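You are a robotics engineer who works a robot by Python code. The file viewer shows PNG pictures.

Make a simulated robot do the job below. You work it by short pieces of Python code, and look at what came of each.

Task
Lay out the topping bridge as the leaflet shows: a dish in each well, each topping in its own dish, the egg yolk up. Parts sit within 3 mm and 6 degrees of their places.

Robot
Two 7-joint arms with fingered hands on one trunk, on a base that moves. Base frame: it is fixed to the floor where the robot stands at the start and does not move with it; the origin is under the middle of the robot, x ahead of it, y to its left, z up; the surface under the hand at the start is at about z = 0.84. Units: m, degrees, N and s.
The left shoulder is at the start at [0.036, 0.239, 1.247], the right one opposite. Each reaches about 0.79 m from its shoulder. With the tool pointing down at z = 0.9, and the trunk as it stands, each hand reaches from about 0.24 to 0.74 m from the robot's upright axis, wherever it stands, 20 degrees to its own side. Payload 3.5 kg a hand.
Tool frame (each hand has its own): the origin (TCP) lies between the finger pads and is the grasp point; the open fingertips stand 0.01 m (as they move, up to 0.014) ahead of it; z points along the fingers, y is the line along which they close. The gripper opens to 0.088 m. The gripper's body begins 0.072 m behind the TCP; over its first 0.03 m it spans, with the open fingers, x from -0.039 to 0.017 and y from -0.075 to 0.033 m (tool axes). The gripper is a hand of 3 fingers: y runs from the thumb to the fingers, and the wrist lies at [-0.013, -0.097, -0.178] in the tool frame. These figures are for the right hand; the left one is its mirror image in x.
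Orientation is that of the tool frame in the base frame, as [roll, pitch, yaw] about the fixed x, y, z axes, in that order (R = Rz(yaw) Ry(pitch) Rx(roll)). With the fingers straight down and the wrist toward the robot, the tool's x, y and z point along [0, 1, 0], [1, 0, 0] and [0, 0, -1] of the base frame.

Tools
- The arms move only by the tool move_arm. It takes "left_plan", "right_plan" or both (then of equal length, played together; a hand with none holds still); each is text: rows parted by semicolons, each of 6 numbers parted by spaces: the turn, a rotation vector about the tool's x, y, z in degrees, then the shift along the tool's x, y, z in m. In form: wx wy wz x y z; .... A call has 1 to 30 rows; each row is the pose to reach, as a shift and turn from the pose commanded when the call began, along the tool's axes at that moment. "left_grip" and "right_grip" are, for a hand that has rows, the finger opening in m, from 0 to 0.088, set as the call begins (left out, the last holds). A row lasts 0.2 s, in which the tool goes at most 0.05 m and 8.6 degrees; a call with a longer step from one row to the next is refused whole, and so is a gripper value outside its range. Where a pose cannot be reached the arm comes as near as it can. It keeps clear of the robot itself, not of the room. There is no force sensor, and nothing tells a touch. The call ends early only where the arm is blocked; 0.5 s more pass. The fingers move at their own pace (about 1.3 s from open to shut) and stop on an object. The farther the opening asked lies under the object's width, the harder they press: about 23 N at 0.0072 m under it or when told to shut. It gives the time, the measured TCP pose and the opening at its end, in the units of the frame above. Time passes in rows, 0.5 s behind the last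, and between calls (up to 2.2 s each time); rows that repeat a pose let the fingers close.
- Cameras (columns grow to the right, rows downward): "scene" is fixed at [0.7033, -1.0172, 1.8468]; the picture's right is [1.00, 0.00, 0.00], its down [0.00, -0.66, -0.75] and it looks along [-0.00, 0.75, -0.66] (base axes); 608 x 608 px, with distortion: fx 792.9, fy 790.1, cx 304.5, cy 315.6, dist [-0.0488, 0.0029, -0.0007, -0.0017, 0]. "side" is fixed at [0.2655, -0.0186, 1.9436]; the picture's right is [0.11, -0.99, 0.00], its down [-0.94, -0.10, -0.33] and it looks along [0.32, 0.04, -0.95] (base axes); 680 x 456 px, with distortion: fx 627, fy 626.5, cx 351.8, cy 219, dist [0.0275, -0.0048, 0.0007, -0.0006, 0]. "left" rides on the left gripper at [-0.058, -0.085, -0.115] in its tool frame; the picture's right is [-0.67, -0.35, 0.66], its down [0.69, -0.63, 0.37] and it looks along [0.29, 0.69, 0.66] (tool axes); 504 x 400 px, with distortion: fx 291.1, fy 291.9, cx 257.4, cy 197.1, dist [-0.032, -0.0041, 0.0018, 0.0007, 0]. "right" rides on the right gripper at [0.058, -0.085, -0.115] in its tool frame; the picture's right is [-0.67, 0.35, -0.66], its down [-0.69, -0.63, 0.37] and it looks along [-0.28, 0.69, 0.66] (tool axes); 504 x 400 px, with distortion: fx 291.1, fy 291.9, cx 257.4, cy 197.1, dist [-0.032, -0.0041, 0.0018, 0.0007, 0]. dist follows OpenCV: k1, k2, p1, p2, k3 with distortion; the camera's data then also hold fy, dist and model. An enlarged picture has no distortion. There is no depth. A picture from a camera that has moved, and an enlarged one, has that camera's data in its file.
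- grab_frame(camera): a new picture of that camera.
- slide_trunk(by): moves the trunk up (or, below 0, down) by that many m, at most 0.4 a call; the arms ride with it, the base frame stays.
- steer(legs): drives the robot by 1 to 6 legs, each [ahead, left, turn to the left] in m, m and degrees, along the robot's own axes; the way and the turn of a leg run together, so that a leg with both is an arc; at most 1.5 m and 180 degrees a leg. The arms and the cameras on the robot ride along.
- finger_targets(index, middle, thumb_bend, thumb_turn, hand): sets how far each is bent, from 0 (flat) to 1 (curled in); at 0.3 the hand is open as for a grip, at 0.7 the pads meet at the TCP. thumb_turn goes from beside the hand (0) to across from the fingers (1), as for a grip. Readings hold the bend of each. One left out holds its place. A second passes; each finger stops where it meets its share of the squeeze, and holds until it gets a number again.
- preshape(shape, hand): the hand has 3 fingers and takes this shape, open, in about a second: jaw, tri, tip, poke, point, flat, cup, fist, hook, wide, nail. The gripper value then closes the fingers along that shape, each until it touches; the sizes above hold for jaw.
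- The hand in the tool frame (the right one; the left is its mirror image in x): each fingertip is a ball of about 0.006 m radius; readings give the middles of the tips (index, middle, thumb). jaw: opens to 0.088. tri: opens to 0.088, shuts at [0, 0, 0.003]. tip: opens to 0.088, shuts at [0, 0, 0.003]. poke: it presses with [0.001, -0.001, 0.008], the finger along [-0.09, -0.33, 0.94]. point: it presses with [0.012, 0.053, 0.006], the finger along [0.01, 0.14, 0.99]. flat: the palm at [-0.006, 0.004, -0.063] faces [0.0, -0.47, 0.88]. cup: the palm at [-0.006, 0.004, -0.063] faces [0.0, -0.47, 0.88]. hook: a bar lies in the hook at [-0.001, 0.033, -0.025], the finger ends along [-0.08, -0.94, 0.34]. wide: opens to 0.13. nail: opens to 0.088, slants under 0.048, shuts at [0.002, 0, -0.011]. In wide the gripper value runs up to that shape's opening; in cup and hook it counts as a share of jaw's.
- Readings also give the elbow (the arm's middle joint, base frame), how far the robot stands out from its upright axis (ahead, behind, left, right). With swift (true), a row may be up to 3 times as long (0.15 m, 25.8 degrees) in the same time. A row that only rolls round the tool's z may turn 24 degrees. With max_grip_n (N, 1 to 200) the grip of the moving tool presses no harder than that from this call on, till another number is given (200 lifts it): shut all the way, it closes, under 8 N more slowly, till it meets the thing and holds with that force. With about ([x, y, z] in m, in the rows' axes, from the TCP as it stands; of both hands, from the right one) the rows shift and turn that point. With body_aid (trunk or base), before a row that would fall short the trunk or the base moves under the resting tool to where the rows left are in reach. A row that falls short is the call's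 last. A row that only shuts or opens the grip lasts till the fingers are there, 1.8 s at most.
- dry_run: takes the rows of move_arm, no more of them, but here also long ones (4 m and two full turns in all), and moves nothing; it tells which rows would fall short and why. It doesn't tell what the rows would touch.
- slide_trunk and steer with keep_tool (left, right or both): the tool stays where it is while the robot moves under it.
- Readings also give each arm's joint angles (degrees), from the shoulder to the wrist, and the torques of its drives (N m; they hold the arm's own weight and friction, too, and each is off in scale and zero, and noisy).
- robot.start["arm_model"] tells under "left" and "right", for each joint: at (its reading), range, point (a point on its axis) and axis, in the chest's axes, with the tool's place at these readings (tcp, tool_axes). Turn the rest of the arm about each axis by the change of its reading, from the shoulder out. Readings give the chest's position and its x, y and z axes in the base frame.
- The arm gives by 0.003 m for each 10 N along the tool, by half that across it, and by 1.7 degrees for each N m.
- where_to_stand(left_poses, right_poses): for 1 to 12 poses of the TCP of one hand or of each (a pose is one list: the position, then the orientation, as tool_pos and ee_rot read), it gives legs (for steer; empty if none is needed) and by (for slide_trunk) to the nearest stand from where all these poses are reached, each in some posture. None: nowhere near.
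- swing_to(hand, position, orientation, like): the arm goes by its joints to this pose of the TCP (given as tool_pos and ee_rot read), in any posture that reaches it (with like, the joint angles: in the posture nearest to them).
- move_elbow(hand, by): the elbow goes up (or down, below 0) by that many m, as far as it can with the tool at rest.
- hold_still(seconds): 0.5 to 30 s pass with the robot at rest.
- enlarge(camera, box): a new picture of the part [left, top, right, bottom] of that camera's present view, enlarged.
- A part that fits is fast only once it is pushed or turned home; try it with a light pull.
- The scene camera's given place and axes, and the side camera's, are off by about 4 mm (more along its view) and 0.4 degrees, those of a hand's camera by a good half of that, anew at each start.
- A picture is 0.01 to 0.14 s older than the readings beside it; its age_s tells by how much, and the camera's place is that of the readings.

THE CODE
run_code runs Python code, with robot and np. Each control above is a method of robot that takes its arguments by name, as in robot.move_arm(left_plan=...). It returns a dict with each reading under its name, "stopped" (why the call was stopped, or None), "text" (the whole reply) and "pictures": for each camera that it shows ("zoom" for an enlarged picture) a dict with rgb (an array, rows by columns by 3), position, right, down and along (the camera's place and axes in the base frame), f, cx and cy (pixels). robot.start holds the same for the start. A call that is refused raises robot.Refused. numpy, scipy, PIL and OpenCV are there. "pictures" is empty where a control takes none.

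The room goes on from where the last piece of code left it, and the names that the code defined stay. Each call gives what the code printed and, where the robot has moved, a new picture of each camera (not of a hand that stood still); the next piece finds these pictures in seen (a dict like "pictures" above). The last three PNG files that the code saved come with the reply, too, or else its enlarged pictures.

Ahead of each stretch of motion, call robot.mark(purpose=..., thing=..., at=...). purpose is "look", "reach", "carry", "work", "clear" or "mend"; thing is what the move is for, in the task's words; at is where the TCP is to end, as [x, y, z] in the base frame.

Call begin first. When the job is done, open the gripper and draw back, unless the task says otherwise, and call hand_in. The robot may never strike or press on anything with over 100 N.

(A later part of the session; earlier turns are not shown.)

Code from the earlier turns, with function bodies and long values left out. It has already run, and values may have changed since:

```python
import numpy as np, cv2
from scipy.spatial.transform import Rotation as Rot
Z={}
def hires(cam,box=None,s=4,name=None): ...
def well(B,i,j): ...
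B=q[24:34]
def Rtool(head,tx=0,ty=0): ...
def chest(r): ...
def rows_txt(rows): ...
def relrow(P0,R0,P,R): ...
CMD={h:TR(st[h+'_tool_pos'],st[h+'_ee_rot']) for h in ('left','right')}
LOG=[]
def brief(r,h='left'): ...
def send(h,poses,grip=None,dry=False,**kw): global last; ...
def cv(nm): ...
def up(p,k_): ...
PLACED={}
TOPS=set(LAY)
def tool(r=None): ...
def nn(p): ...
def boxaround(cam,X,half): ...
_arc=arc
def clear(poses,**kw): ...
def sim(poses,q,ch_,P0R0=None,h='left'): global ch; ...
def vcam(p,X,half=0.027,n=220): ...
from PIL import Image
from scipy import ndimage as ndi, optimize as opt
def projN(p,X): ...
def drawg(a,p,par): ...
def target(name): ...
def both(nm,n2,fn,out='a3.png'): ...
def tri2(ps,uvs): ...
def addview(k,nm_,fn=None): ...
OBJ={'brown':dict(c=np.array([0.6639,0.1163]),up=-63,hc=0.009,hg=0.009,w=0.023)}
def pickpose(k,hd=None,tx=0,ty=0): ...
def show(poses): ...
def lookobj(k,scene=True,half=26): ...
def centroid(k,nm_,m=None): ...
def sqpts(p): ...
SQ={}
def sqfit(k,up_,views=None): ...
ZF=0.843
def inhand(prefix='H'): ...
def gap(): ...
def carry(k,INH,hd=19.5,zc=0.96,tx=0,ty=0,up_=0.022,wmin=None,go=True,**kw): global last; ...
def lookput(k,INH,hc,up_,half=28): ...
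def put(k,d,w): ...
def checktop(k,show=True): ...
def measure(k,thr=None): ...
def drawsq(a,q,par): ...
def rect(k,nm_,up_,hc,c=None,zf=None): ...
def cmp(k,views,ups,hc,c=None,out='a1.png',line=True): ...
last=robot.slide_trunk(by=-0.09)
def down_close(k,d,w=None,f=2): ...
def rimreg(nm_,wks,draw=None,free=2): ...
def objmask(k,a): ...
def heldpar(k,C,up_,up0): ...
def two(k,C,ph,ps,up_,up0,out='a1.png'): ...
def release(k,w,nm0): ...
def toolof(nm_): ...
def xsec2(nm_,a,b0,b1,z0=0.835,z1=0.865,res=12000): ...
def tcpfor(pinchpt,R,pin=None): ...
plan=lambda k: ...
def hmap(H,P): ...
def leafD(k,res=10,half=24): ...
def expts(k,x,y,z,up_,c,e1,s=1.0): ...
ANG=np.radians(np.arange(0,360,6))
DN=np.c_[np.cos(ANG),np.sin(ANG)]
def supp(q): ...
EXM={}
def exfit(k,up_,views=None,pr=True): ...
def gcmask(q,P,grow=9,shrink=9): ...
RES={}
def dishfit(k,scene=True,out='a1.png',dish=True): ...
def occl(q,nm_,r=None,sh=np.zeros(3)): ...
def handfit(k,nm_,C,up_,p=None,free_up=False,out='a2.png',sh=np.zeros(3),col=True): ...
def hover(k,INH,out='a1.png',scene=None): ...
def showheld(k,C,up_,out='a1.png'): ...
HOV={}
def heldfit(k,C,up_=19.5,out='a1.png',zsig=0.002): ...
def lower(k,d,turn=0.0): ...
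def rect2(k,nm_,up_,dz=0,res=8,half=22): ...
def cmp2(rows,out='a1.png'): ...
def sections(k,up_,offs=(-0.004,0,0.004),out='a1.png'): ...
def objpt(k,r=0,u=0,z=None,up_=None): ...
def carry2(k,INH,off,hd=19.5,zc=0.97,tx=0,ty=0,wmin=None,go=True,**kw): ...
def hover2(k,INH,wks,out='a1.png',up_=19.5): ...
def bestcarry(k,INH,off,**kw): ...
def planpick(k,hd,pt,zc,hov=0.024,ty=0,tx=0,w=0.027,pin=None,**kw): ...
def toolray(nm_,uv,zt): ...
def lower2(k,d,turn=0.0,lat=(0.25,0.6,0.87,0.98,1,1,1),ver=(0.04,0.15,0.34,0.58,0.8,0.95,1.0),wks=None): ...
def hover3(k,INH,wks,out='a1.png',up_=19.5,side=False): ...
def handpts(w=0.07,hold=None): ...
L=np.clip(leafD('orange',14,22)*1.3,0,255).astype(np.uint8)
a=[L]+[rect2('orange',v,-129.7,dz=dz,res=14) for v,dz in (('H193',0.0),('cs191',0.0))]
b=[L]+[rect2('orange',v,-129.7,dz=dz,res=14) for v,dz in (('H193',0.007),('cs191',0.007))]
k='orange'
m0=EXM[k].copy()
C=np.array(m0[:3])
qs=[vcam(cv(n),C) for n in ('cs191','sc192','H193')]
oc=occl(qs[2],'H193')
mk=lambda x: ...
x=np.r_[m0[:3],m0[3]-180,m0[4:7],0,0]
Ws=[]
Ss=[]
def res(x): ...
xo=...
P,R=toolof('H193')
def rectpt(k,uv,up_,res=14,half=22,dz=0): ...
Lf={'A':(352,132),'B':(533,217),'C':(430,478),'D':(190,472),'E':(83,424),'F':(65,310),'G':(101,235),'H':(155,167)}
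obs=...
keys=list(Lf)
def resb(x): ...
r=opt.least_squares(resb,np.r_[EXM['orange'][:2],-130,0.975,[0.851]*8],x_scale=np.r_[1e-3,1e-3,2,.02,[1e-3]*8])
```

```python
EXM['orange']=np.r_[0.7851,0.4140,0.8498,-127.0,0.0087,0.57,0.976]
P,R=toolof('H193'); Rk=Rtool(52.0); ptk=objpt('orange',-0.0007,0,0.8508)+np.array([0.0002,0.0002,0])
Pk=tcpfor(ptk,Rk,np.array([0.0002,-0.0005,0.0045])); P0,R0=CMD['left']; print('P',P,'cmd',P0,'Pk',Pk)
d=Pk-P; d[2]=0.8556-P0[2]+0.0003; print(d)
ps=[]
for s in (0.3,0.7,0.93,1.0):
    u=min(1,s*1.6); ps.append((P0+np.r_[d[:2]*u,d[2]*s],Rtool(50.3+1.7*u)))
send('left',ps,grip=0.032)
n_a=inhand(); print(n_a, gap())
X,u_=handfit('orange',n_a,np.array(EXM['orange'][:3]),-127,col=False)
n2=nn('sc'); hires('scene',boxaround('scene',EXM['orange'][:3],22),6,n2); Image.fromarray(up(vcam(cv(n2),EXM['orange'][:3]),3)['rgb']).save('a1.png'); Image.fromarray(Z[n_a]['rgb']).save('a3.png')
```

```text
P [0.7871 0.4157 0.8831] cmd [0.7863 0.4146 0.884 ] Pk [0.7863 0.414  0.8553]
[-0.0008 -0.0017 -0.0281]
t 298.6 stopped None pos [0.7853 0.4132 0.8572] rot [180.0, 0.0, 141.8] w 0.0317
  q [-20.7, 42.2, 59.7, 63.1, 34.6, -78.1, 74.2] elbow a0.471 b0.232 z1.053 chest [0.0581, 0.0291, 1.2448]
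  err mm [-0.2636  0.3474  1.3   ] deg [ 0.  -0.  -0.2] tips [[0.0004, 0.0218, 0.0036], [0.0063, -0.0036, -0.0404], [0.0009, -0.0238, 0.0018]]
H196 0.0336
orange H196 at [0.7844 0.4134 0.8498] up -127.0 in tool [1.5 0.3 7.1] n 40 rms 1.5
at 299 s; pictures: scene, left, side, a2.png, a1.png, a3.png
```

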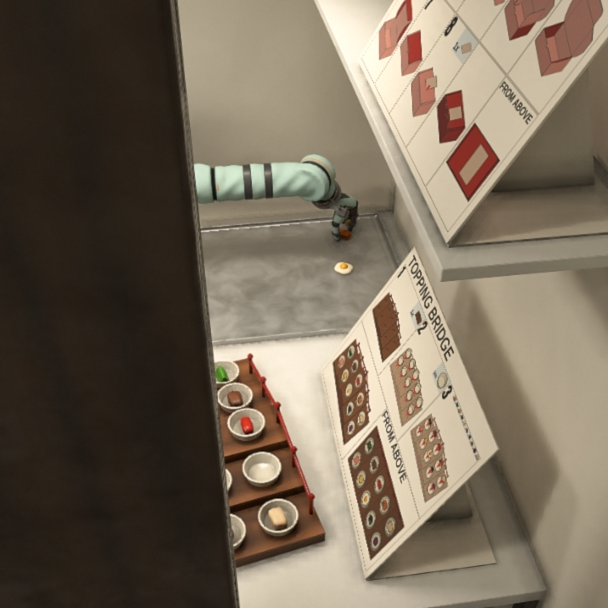

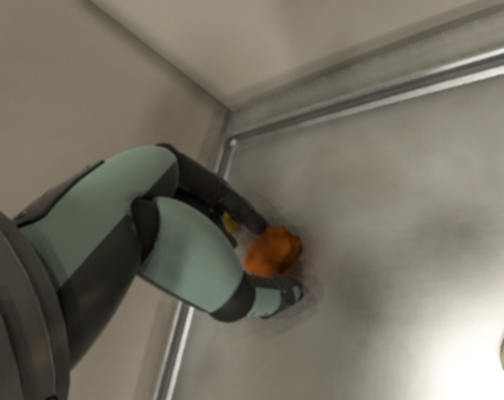

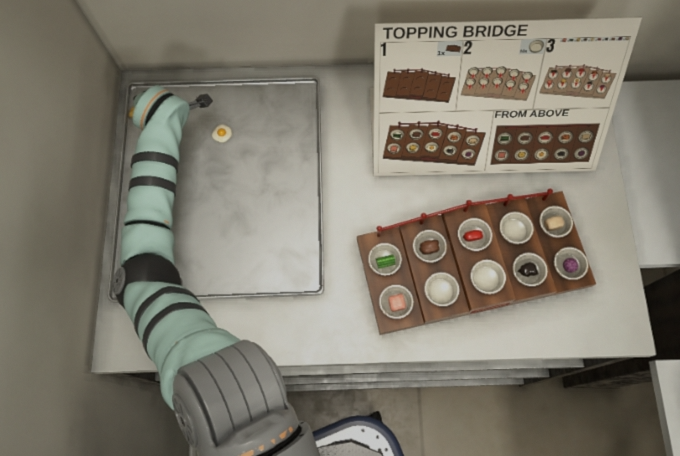

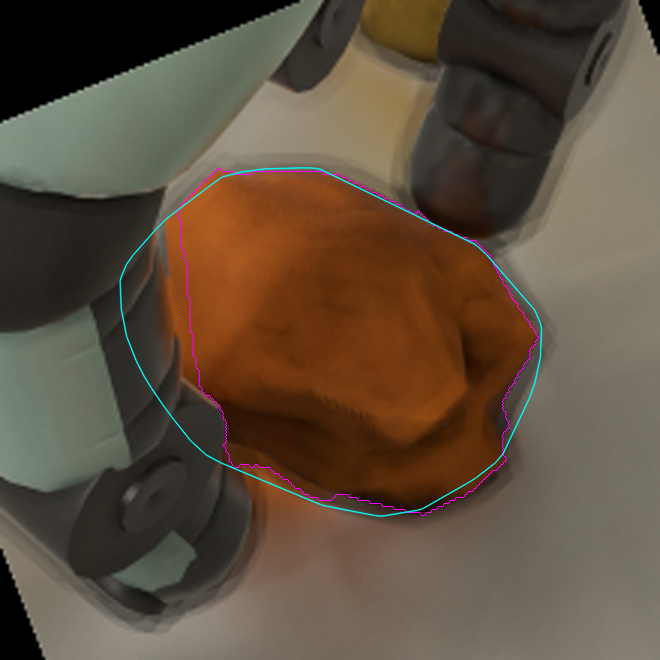

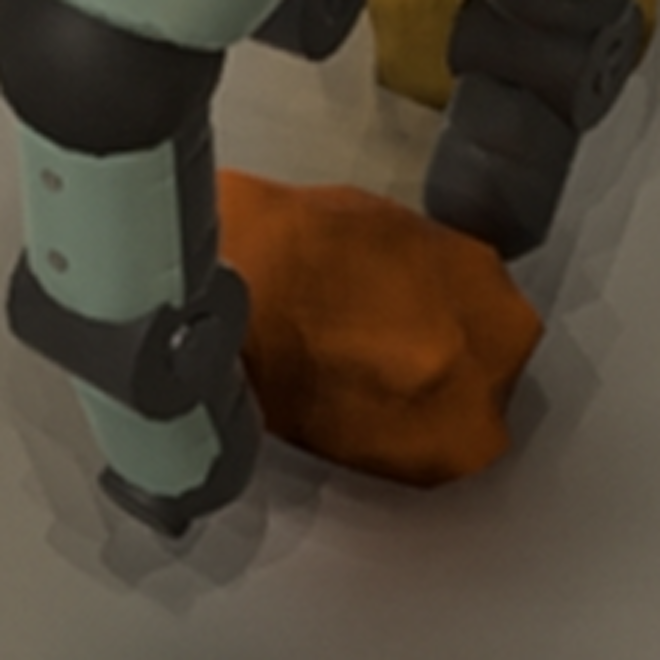

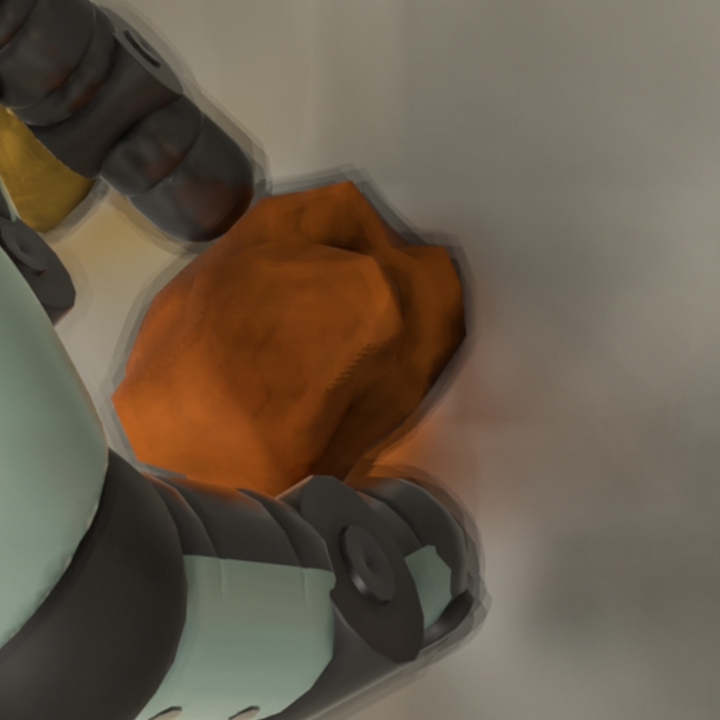

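```python
send('left',[CMD['left']],grip=0.0,max_grip_n=2); print('gap',gap()); n_b=inhand()
Image.fromarray(np.hstack([Z[n_a]['rgb'],Z[n_b]['rgb']])).save('a3.png')
X,u_=handfit('orange',n_b,np.array(EXM['orange'][:3]),-127,col=False,free_up=True)
X,u_=handfit('orange',n_a,np.array(EXM['orange'][:3]),-127,col=False,free_up=True,out='a1.png')
```

```text
t 299.7 stopped None pos [0.7854 0.4131 0.8573] rot [180.0, 0.0, 141.8] w 0.0211
  q [-20.7, 42.2, 59.7, 63.2, 34.6, -78.1, 74.2] elbow a0.471 b0.232 z1.053 chest [0.0582, 0.0291, 1.2448]
  err mm [-0.1636  0.2474  1.4   ] deg [ 0.  -0.  -0.2] tips [[0.0003, 0.0147, 0.0024], [0.0068, -0.0027, -0.0412], [-0.0001, -0.0188, 0.0027]]
gap 0.0215
orange H198 at [0.7839 0.4131 0.8498] up -132.6 in tool [ 1.9 -0.2  7.2] n 38 rms 1.6
orange H196 at [0.7845 0.4134 0.8498] up -129.2 in tool [1.4 0.4 7.1] n 40 rms 1.5
at 300 s; pictures: scene, left, side, a3.png, a2.png, a1.png
```

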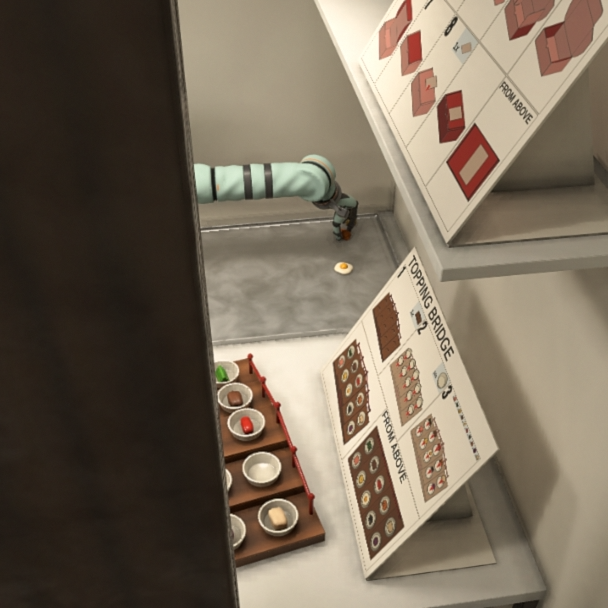

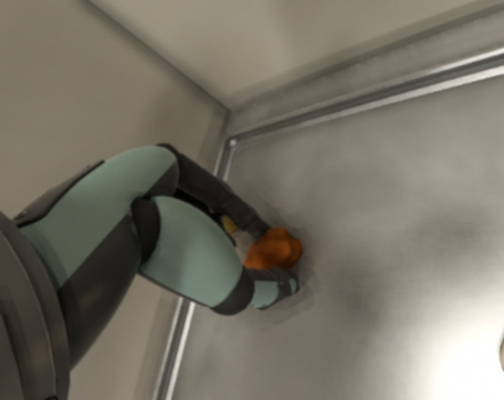

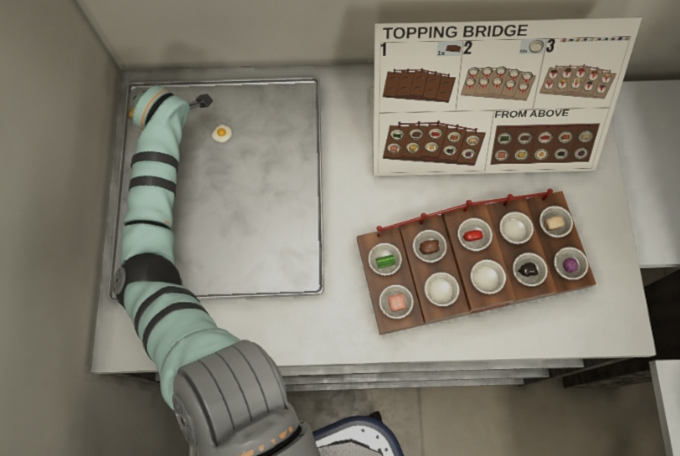

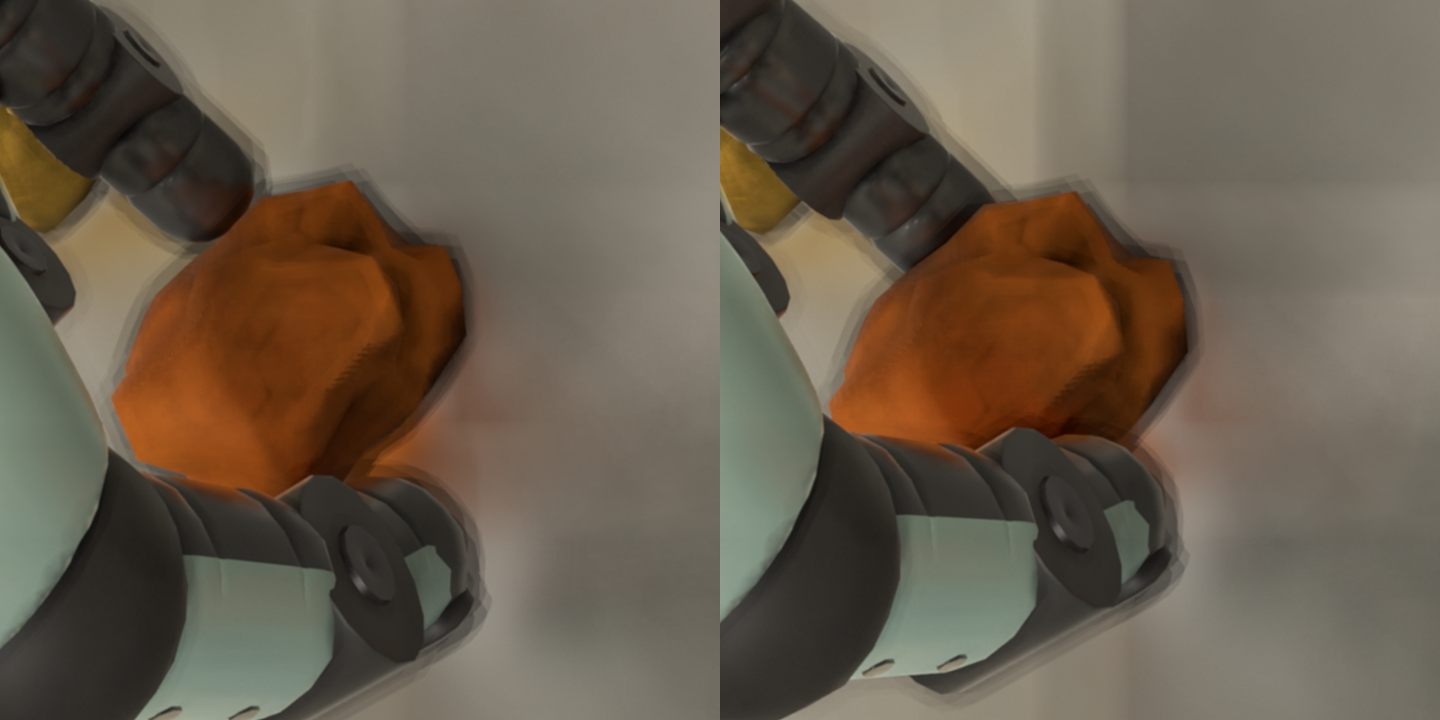

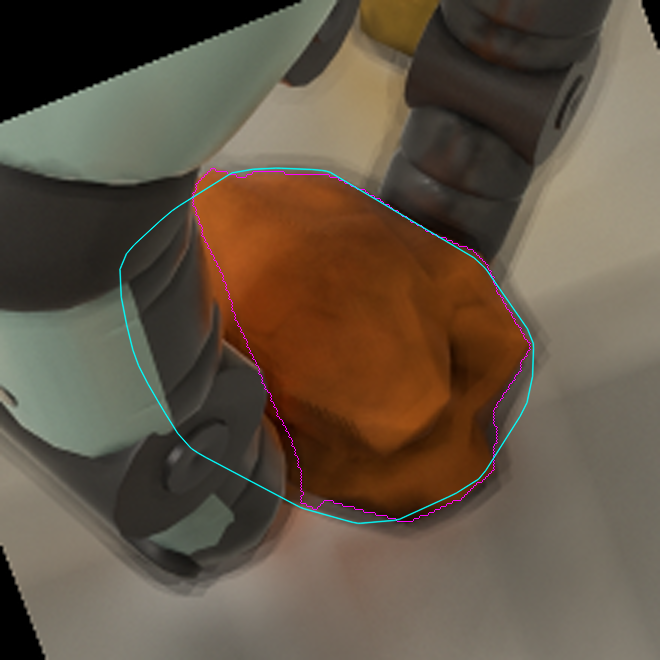

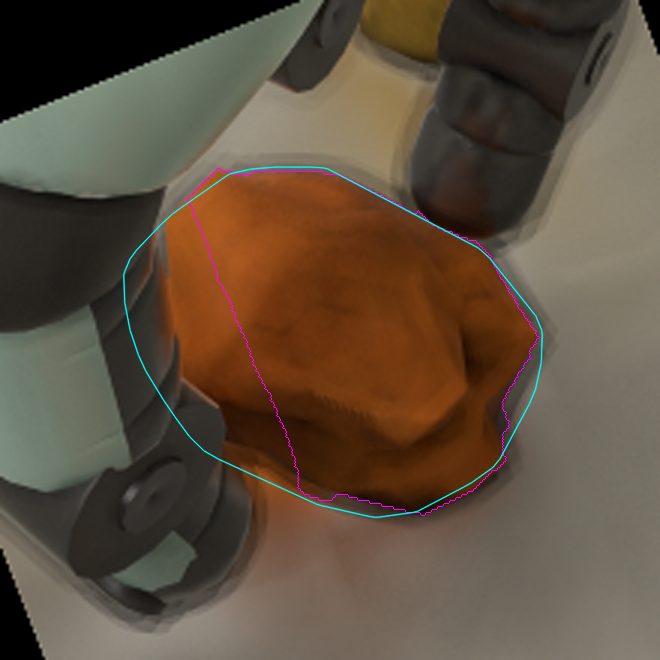

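```python
INH=np.array([0.0013,-0.0012,0.0133]); k='orange'; P0,R0=CMD['left']; q0=np.array(last['left_joint angles']); TOPS.discard(k)
Rp=Rtool(-159,0,4); Ph=target(k)-Rp@INH+np.array([0,0,0.030])
pre=[(P0+np.array([0,0,z]),R0) for z in (0.004,0.014,0.028,0.034)]
for zc in (0.985,1.0):
  for bg in (-0.06,-0.08,-0.1,-0.12):
    ps=_arc(pre[-1][0],R0,Ph,Rp,zc,a=0.04,b=0.07,rmin=0.3,bulge=bg,dh=-211,w=8.35)
    ang=max(np.degrees(np.linalg.norm(Rot.from_matrix(a[1].T@b[1]).as_rotvec())) for a,b in zip([pre[-1]]+ps[:-1],ps))
    print(zc,bg,len(ps),round(ang,2),clear(pre+ps,w=0.022,q=q0,hold='top')); print('   ',sim(pre+ps,q0,chest(last),(P0,R0))[1])
```

```text
0.985 -0.06 30 7.72 [('table', 0.0019, 0.0), ('yellow', 0.0103, 0.0), ('W31', 0.0125, 33.0), ('post', 0.015, 28.3), ('rail', 0.0197, 29.3), ('bridge', 0.0265, 33.0), ('W21', 0.0272, 30.7), ('leaflet', 0.0283, 18.3)]
    q 45 38 -3 47 116 -126 -58 | E a0.52 b-0.09 z1.10 | zmin 1.054 bmax 0.243 err 0.0000 margin 37(j6) rows 34
0.985 -0.08 30 7.72 [('table', 0.0019, 0.0), ('yellow', 0.0103, 0.0), ('post', 0.0109, 28.3), ('W31', 0.0125, 33.0), ('rail', 0.0193, 29.0), ('W21', 0.0253, 30.7), ('bridge', 0.0265, 33.0)]
    q 45 38 -4 47 117 -126 -59 | E a0.52 b-0.09 z1.10 | zmin 1.054 bmax 0.246 err 0.0000 margin 37(j6) rows 34
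0.985 -0.1 30 7.72 [('table', 0.0019, 0.0), ('post', 0.0091, 28.7), ('yellow', 0.0103, 0.0), ('W31', 0.0125, 33.0), ('rail', 0.0185, 28.7), ('W21', 0.0236, 30.7), ('bridge', 0.0265, 33.0)]
    q 45 39 -4 47 117 -126 -59 | E a0.53 b-0.09 z1.10 | zmin 1.052 bmax 0.250 err 0.0000 margin 37(j4) rows 34
0.985 -0.12 30 7.72 [('table', 0.0019, 0.0), ('post', 0.009, 28.7), ('yellow', 0.0103, 0.0), ('W31', 0.0125, 33.0), ('rail', 0.0185, 28.7), ('W21', 0.022, 30.7), ('bridge', 0.0265, 33.0)]
    q 45 39 -4 47 117 -125 -59 | E a0.53 b-0.09 z1.10 | zmin 1.048 bmax 0.254 err 0.0000 margin 32(j4) rows 34
1.0 -0.06 30 7.78 [('table', 0.0019, 0.0), ('yellow', 0.0103, 0.0), ('W31', 0.0125, 33.0), ('post', 0.0225, 33.0), ('rail', 0.0254, 30.7), ('bridge', 0.0265, 33.0), ('W21', 0.0285, 33.0)]
    q 45 38 -2 47 116 -127 -58 | E a0.52 b-0.09 z1.10 | zmin 1.054 bmax 0.244 err 0.0000 margin 36(j6) rows 34
1.0 -0.08 30 7.78 [('table', 0.0019, 0.0), ('yellow', 0.0103, 0.0), ('W31', 0.0125, 33.0), ('post', 0.02, 28.7), ('rail', 0.0254, 30.3), ('bridge', 0.0265, 33.0), ('W21', 0.0283, 31.3)]
    q 45 38 -3 47 116 -126 -58 | E a0.52 b-0.09 z1.10 | zmin 1.054 bmax 0.246 err 0.0000 margin 36(j6) rows 34
1.0 -0.1 30 7.78 [('table', 0.0019, 0.0), ('yellow', 0.0103, 0.0), ('W31', 0.0125, 33.0), ('post', 0.0181, 28.7), ('rail', 0.0254, 30.3), ('bridge', 0.0265, 33.0), ('W21', 0.0275, 30.7)]
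    q 45 38 -3 47 116 -126 -58 | E a0.52 b-0.09 z1.10 | zmin 1.054 bmax 0.250 err 0.0000 margin 36(j6) rows 34
1.0 -0.12 30 7.78 [('table', 0.0019, 0.0), ('yellow', 0.0103, 0.0), ('W31', 0.0125, 33.0), ('post', 0.0179, 28.7), ('rail', 0.0255, 30.3), ('W21', 0.0262, 30.7), ('bridge', 0.0265, 33.0)]
    q 45 38 -3 47 116 -126 -58 | E a0.52 b-0.09 z1.10 | zmin 1.050 bmax 0.254 err 0.0000 margin 32(j4) rows 34
at 300 s; pictures: none, as the robot has not moved
```

```python
def send(h,poses,grip=None,dry=False,**kw):
    global last
    P0,R0=CMD[h]; rows=[np.array(relrow(P0,R0,P,R),float) for P,R in poses]
    for i in range(1,len(rows)):
        v=rows[i][:3]; n=np.linalg.norm(v)
        if n>90:
            alt=v*(1-360/n)
            if np.linalg.norm(alt-rows[i-1][:3])<np.linalg.norm(v-rows[i-1][:3]): rows[i][:3]=alt
    a={h+'_plan':rows_txt(rows)}
    if dry: return robot.dry_run(**a)['text']
    if grip is not None: a[h+'_grip']=float(grip)
    r=robot.move_arm(**a,**kw); CMD[h]=(np.array(poses[-1][0],float),poses[-1][1]); last=r
    LOG.append((h,poses,{k:v for k,v in r.items() if k!='pictures'}))
    for c,p in r['pictures'].items(): p['cam']=c
    brief(r,h)
    if r['stopped']: print(r['text'])
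    return r
ps=_arc(pre[-1][0],R0,Ph,Rp,1.0,a=0.04,b=0.07,rmin=0.3,bulge=-0.08,dh=-211,w=8.35)
print(send('left',ps,dry=True)); show(ps)
```

```text
every row is in reach
left fingertips at the last pose, as now bent (base frame): [[0.619, -0.267, 0.922], [0.637, -0.264, 0.967], [0.65, -0.255, 0.923]]
[0.7857 0.411  0.8967] 51.6
[0.7873 0.393  0.9115] 47.3
[0.7891 0.3609 0.93  ] 39.5
[0.7897 0.3298 0.9451] 31.7
[0.7893 0.2996 0.958 ] 24.0
[0.788  0.2704 0.969 ] 16.2
[0.7859 0.2421 0.9783] 8.4
[0.783  0.2146 0.9859] 0.6
[0.7795 0.1879 0.992 ] -7.1
[0.7755 0.1621 0.9964] -14.9
[0.7709 0.1369 0.9991] -22.7
[0.766  0.1123 1.    ] -30.4
[0.7606 0.0884 1.    ] -38.2
[0.755 0.065 1.   ] -46.0
[0.7491 0.0419 1.    ] -53.8
[0.7428 0.0193 1.    ] -61.5
[ 0.7364 -0.003   1.    ] -69.3
[ 0.7296 -0.0252  1.    ] -77.1
[ 0.7226 -0.0472  1.    ] -84.9
[ 0.7153 -0.0691  0.9996] -92.6
[ 0.7076 -0.091   0.998 ] -100.4
[ 0.6996 -0.113   0.995 ] -108.2
[ 0.6912 -0.1351  0.9908] -116.0
[ 0.6823 -0.1573  0.9852] -123.7
[ 0.6729 -0.1798  0.9782] -131.5
[ 0.6629 -0.2025  0.9696] -139.3
[ 0.6522 -0.2255  0.959 ] -147.1
[ 0.6407 -0.2488  0.9449] -154.8
[ 0.6342 -0.2612  0.931 ] -159.0
[ 0.6342 -0.2614  0.9241] -159.0
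at 300 s; pictures: scene, side
```

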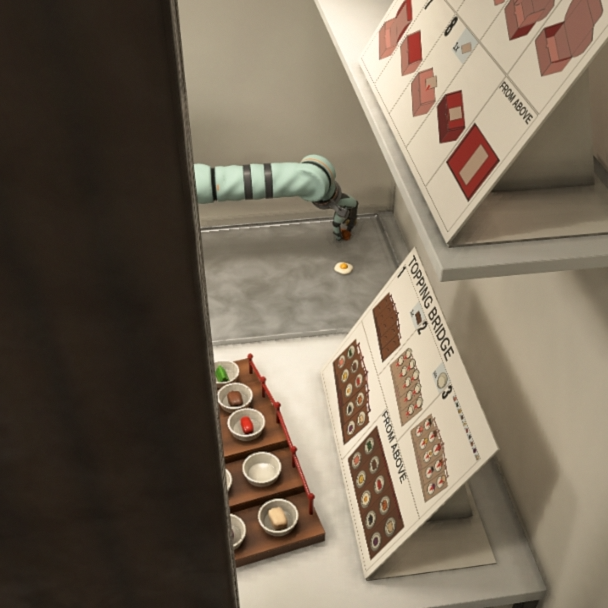

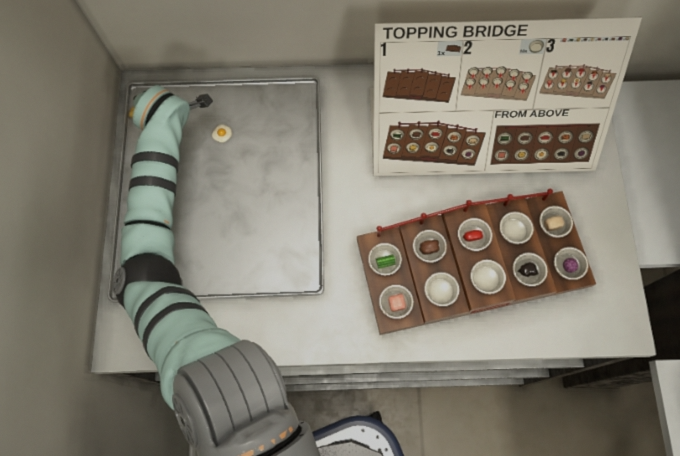

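```python
ps=_arc(pre[-1][0],R0,Ph,Rp,1.0,a=0.04,b=0.07,rmin=0.3,bulge=-0.10,dh=-211,w=8.35)
robot.mark(purpose='carry',thing='orange topping',at=[float(x) for x in target(k)-Rp@INH+np.array([0,0,0.008])])
g0=gap(); send('left',pre); print('gap',g0,gap()); n_c=inhand()
if gap()>0.0195:
    send('left',ps); print('gap',gap()); n_d=inhand()
    Image.fromarray(np.hstack([Z[n_b]['rgb'],Z[n_c]['rgb'],Z[n_d]['rgb']])).save('a3.png')
else: Image.fromarray(np.hstack([Z[n_b]['rgb'],Z[n_c]['rgb']])).save('a3.png')
```

```text
t 300.9 stopped None pos [0.7858 0.4116 0.8905] rot [180.0, 0.0, 141.8] w 0.0216
  q [-21.9, 42.6, 62.8, 68.5, 37.8, -85.3, 75.1] elbow a0.470 b0.240 z1.057 chest [0.058, 0.0291, 1.2448]
  err mm [ 0.2364 -1.2526  0.6   ] deg [ 0.  -0.  -0.2] tips [[0.0001, 0.0158, 0.0027], [0.0074, -0.003, -0.0424], [-0.0001, -0.0188, 0.0027]]
gap 0.0215 0.0226
t 307.3 stopped None pos [ 0.6323 -0.2622  0.9251] rot [-179.9, -4.0, -68.9] w 0.022
  q [44.2, 40.1, -5.4, 50.8, 119.1, -125.8, -57.4] elbow a0.529 b-0.086 z1.102 chest [0.0585, 0.0283, 1.2456]
  err mm [-1.8623 -0.8396  0.9764] deg [ 0.0358 -0.0931  0.107 ] tips [[-0.0004, 0.0153, 0.0038], [0.0074, -0.003, -0.0424], [-0.0001, -0.0188, 0.0027]]
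gap 0.0221
at 307 s; pictures: scene, left, side
```

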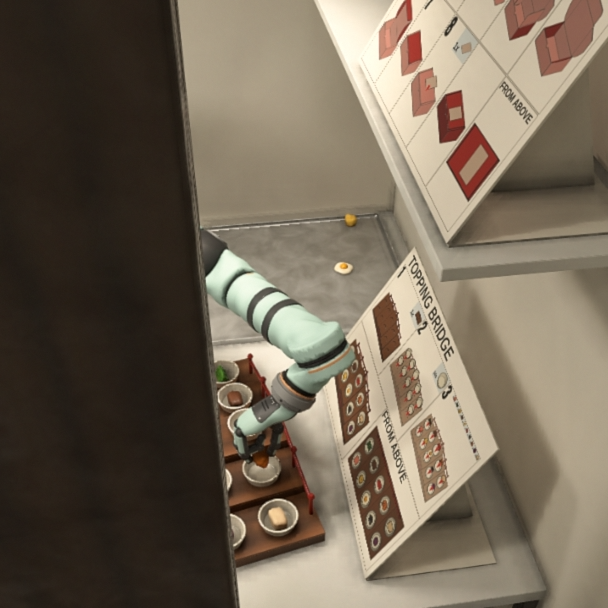

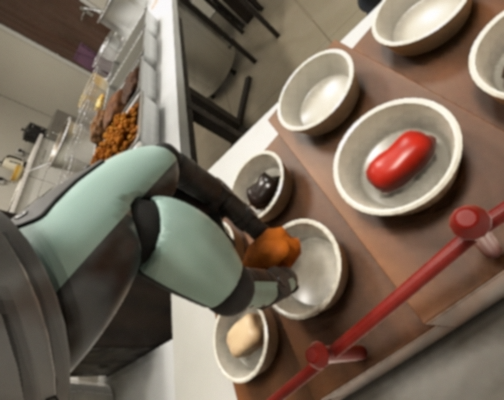

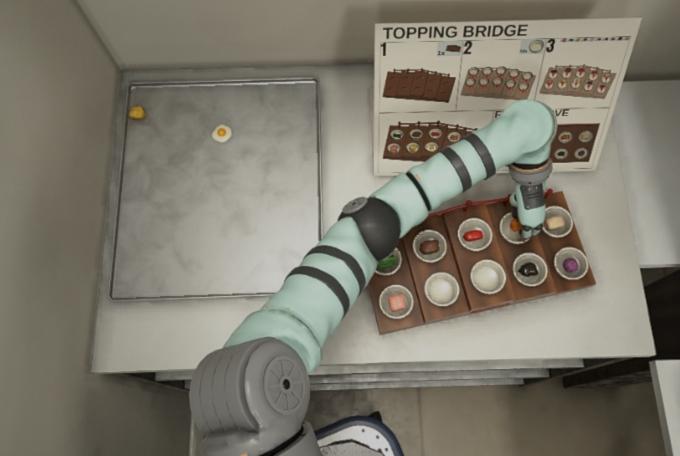

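```python
Image.fromarray(np.hstack([Z[n_b]['rgb'],Z[n_d]['rgb']])).save('a3.png')
nm=nn('H'); hires('left',[200,80,480,390],4,nm); ph,sh=rimreg(nm,[(3,1),(2,1),(4,1),(2,0)],free=3); P,R=toolof(nm); m=EXM[k]
C=P+sh+R@INH+np.array([0,0,m[2]-ZF]); n2=nn('sc'); hires('scene',boxaround('scene',C,26),6,n2); n3=nn('cs'); hires('side',boxaround('side',C,22),6,n3)
HOV.update(nm=nm,n2=n2,ps=[ph,cv(n2),cv(n3)],sh=sh,C=C); showheld(k,C,19.5,'a1.png'); print(nm,n2,n3,P+sh)
```

```text
rimreg H201 247 shift mm [-0.5  -0.21  0.91] mad 0.1
bottom-target [-1.1  0.4 31.6]
H201 sc202 cs203 [ 0.633  -0.2609  0.9257]
at 307 s; pictures: a3.png, a1.png
```

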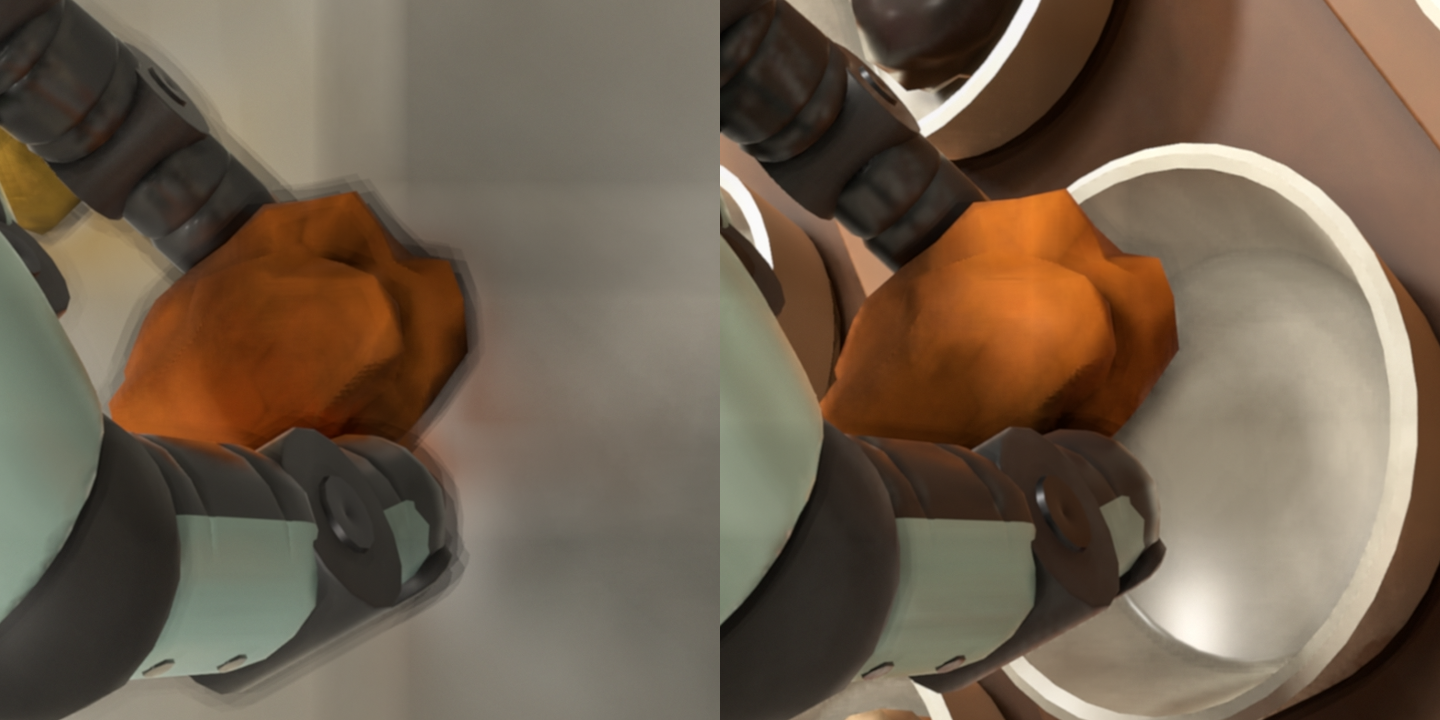

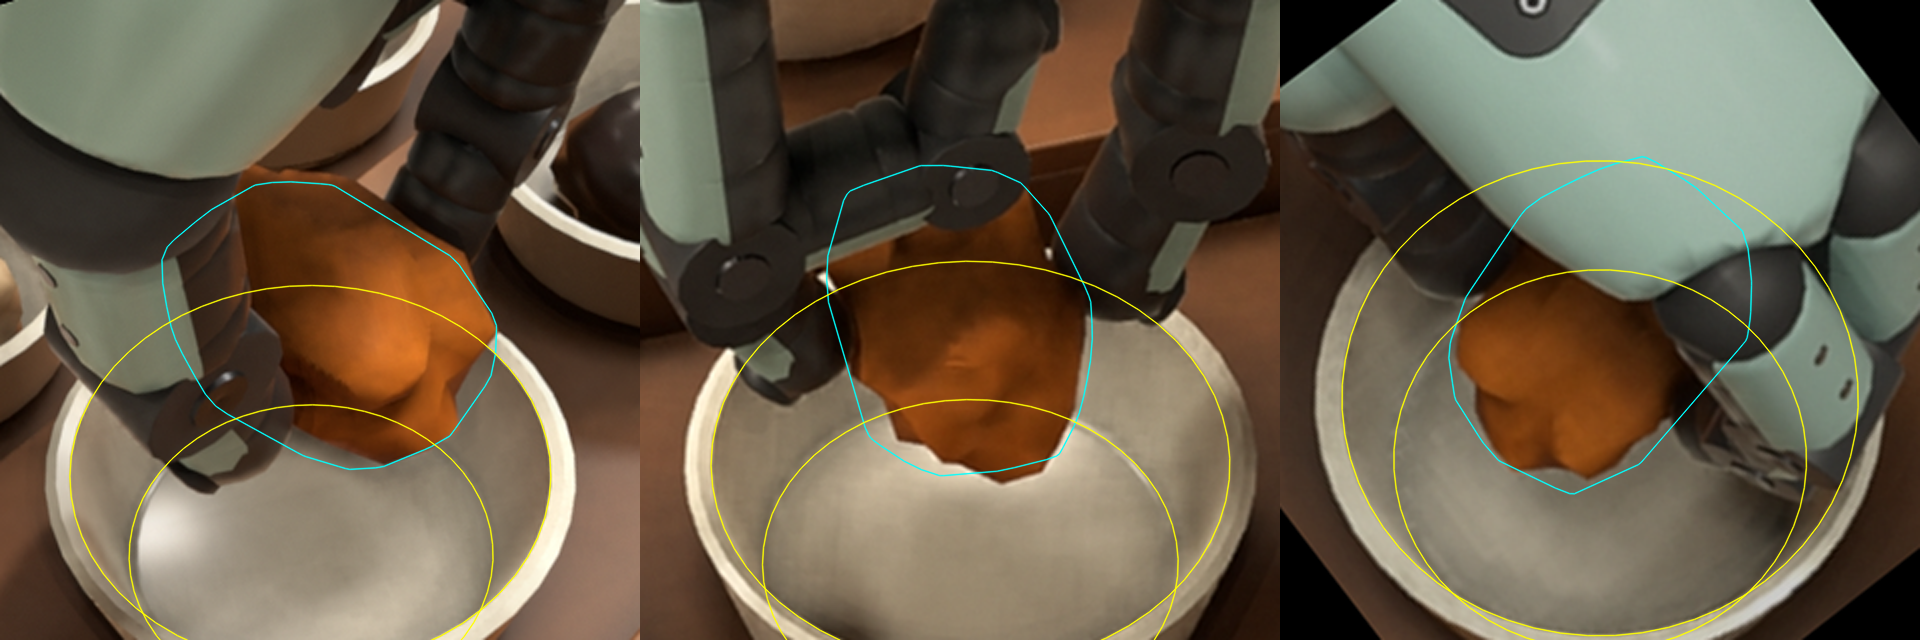

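```python
P0,R0=CMD['left']; d=np.array([0.0006,-0.0001,-0.0235])
print(clear([(P0,R0),(P0+d,R0)],w=0.027))
n0,e2=lower('orange',d,turn=0.5)
print(tool()[0],gap())
Image.fromarray(Z[n0]['rgb']).save('a1.png')
P,R=tool(); n2=nn('sc'); hires('scene',boxaround('scene',P-np.array([0,0,0.008]),25),6,n2); Image.fromarray(up(Z[n2],2)['rgb']).save('a2.png')
```

```text
[('W31', -0.0064, 1.0), ('bridge', 0.0116, 1.0), ('post', 0.0157, 1.0), ('rail', 0.0176, 1.0), ('W30', 0.0198, 1.0)]
t 308.5 stopped None pos [ 0.6333 -0.2627  0.9025] rot [-179.9, -3.9, -68.3] w 0.022
  q [44.2, 38.4, -4.9, 46.5, 115.0, -122.4, -62.7] elbow a0.522 b-0.091 z1.093 chest [0.0584, 0.028, 1.2456]
  err mm [-1.448  -1.2228  1.8764] deg [ 0.1297 -0.0559  0.2069] tips [[-0.0004, 0.0153, 0.0038], [0.0074, -0.003, -0.0424], [-0.0001, -0.0188, 0.0027]]
rimreg H204 53 shift mm [0.09 0.68 0.  ] mad 0.1
bottom-target [0.7 0.7 8.5]
[ 0.6333 -0.2627  0.9025] 0.0221
at 308 s; pictures: scene, left, side, a1.png, a2.png
```

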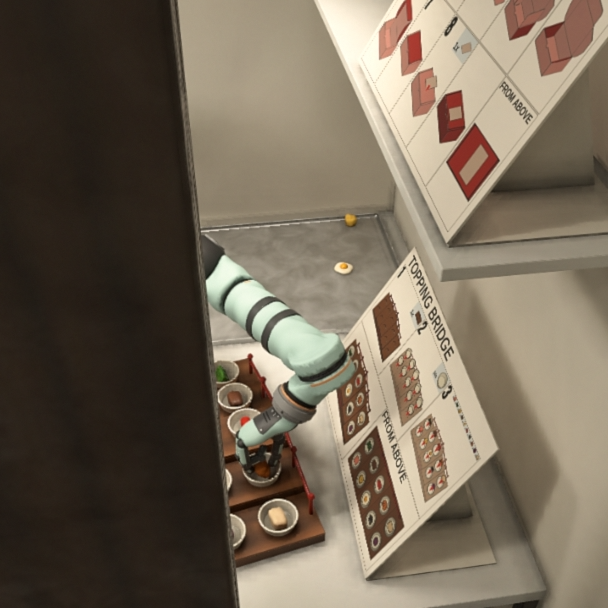

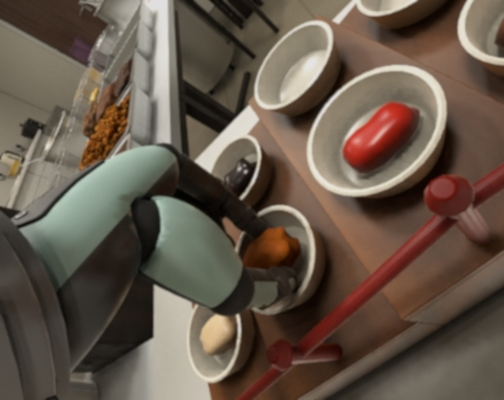

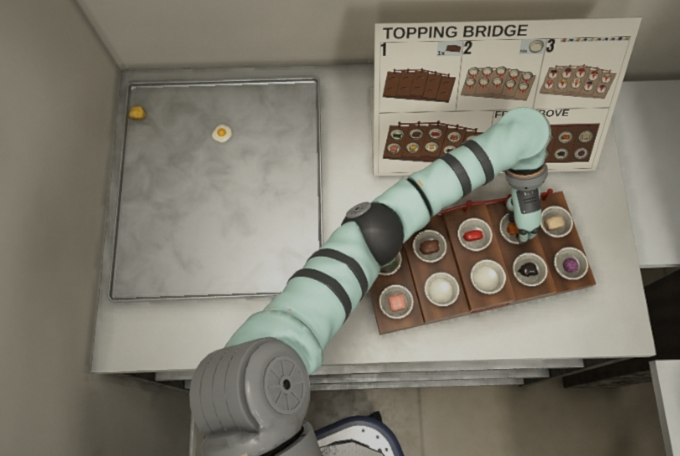

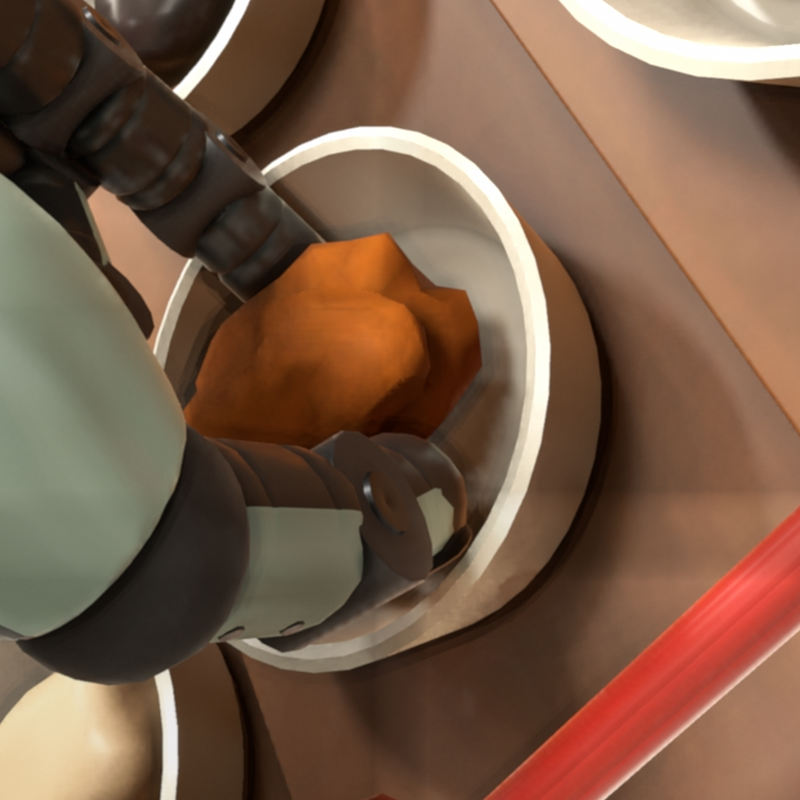

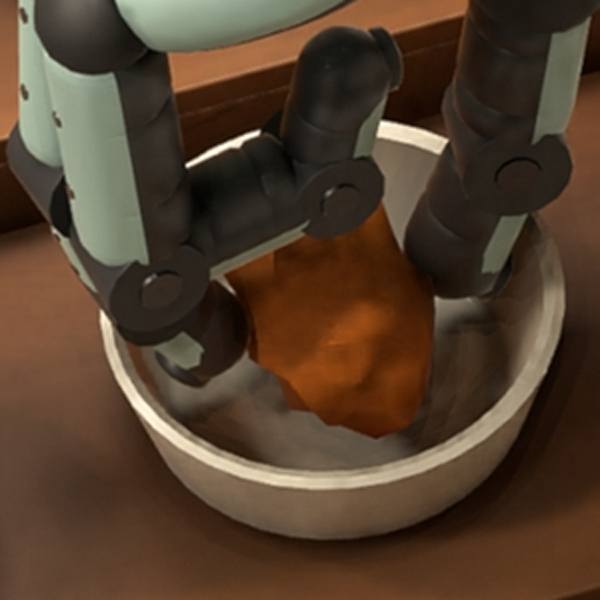

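```python
r_=release('orange',0.0272,n0)
```

```text
t 310.0 stopped None pos [ 0.6338 -0.2612  0.9019] rot [-179.8, -3.9, -68.3] w 0.0267
  q [43.9, 38.5, -4.8, 47.0, 115.1, -122.5, -62.5] elbow a0.523 b-0.086 z1.096 chest [0.0581, 0.028, 1.2456]
  err mm [-0.948   0.2772  1.2764] deg [ 0.1664 -0.1487  0.2138] tips [[-0.0004, 0.0169, 0.003], [0.0074, -0.003, -0.0424], [-0.0002, -0.0192, 0.0024]]
gap 0.0241
H204 H206 sc207
at 310 s; pictures: scene, left, side, a1.png, a2.png
```

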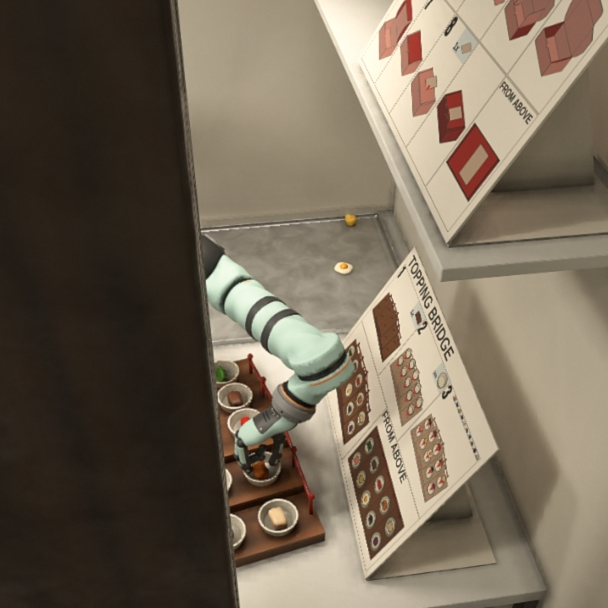

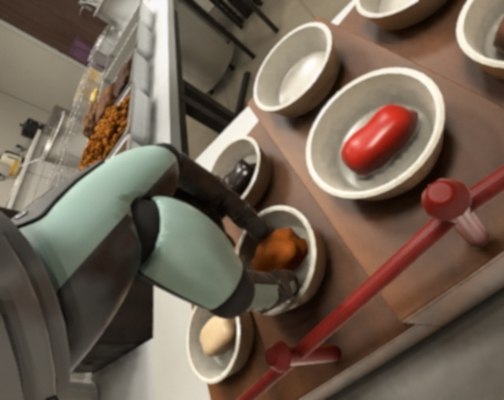

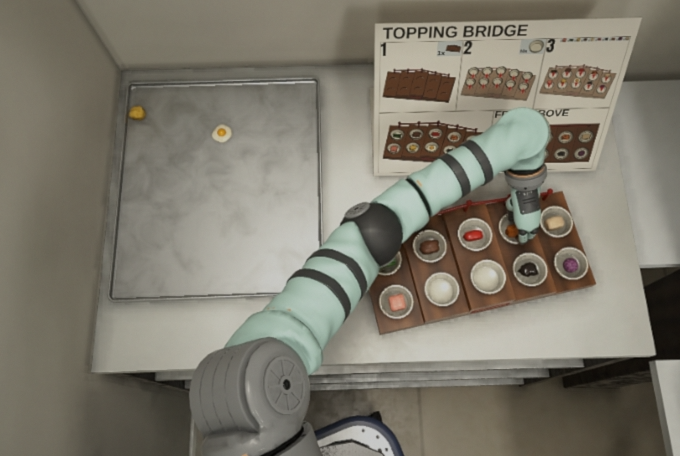

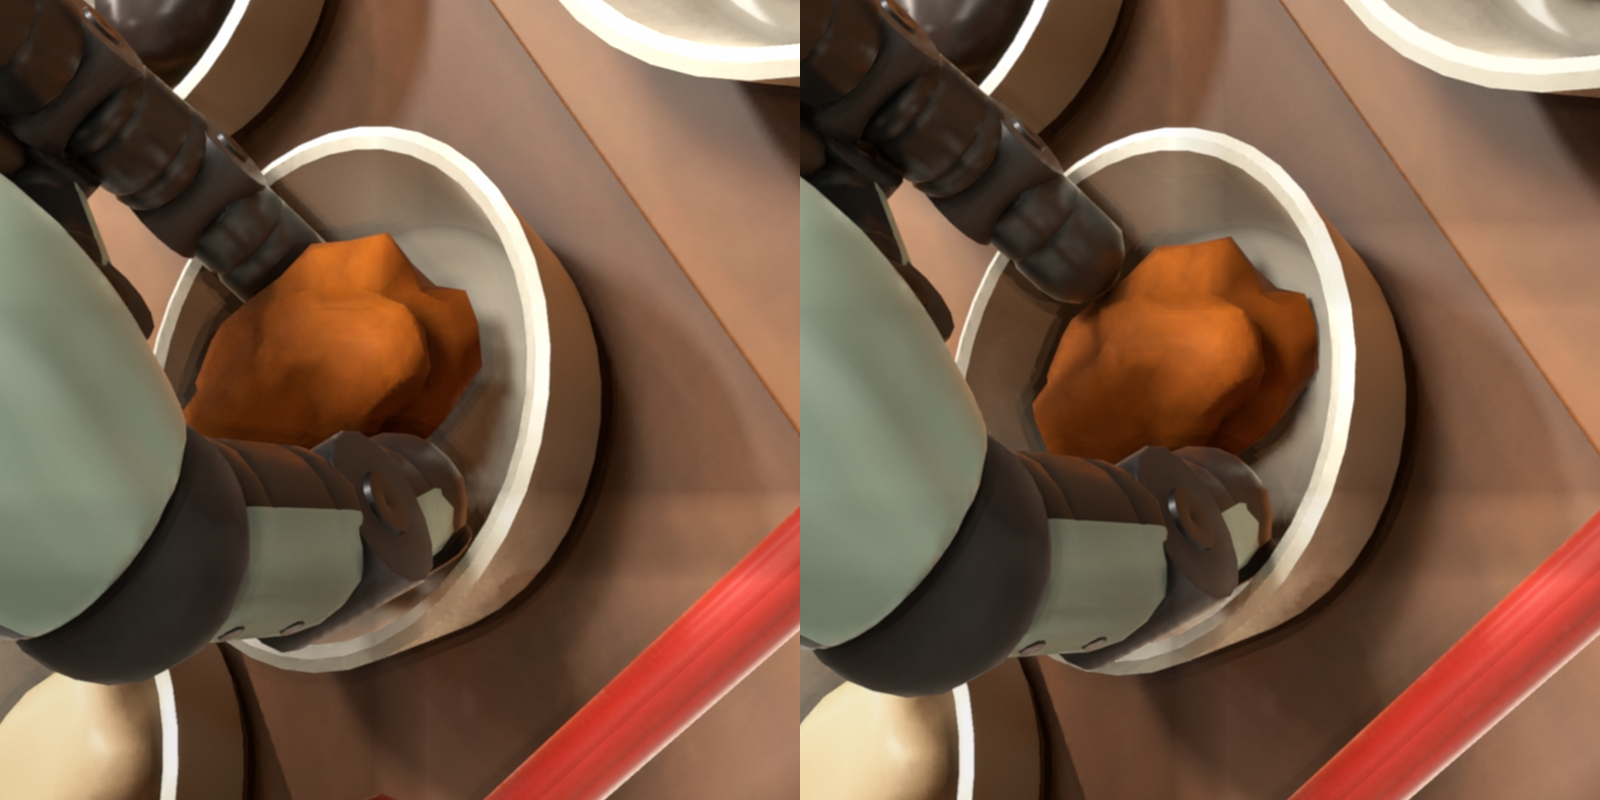

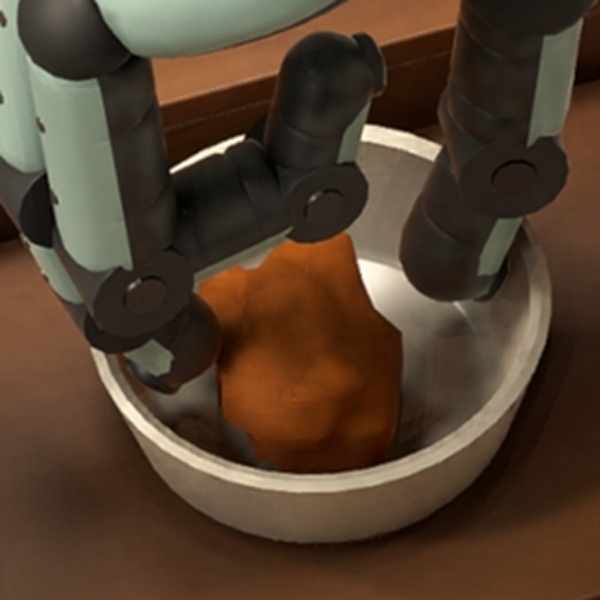

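```python
print(EXM['purple'],SQ['purple'],OBJ['purple'],RES['purple'])
x=dishfit('purple')
print(PLACED[(4,0)],well(B,4,0),target('purple'))
cs=[n for n in Z if n.startswith('cs')][-1]; print(cs)
Ex=EXM['purple'].copy(); EXM['purple']=np.r_[x[:2],target('purple')[2]+Ex[2]-ZF,19.5,Ex[4:]]
Image.fromarray(np.hstack([np.clip(leafD('purple',14,22)*1.3,0,255).astype(np.uint8),rect2('purple',cs,19.5,res=14)])).save('a2.png'); EXM['purple']=Ex
```

```text
[ 0.6365  0.1827  0.8512 43.3556  0.012   1.      0.975 ] [ 0.6366  0.1827  0.8502 -0.1175  0.0135  0.0132  0.0138  1.0826  1.1338] {'c': array([0.6365, 0.1827]), 'up': 43.4, 'hc': 0.0072, 'hg': 0.009, 'w': 0.026} [ 0.5865 -0.3648 19.7148]
dish (4, 0) side: off mm [-0.776  -1.1321] R 0.02897 72
purple from dish [-1.4 -1.3] from well [-2.1 -2.4] turn 0.1 rms 1.4
[ 0.5879 -0.3635  0.8794] [ 0.5887 -0.3623  0.86  ] [ 0.5883 -0.3629  0.8629]
cs209
at 310 s; pictures: a1.png, a2.png
```

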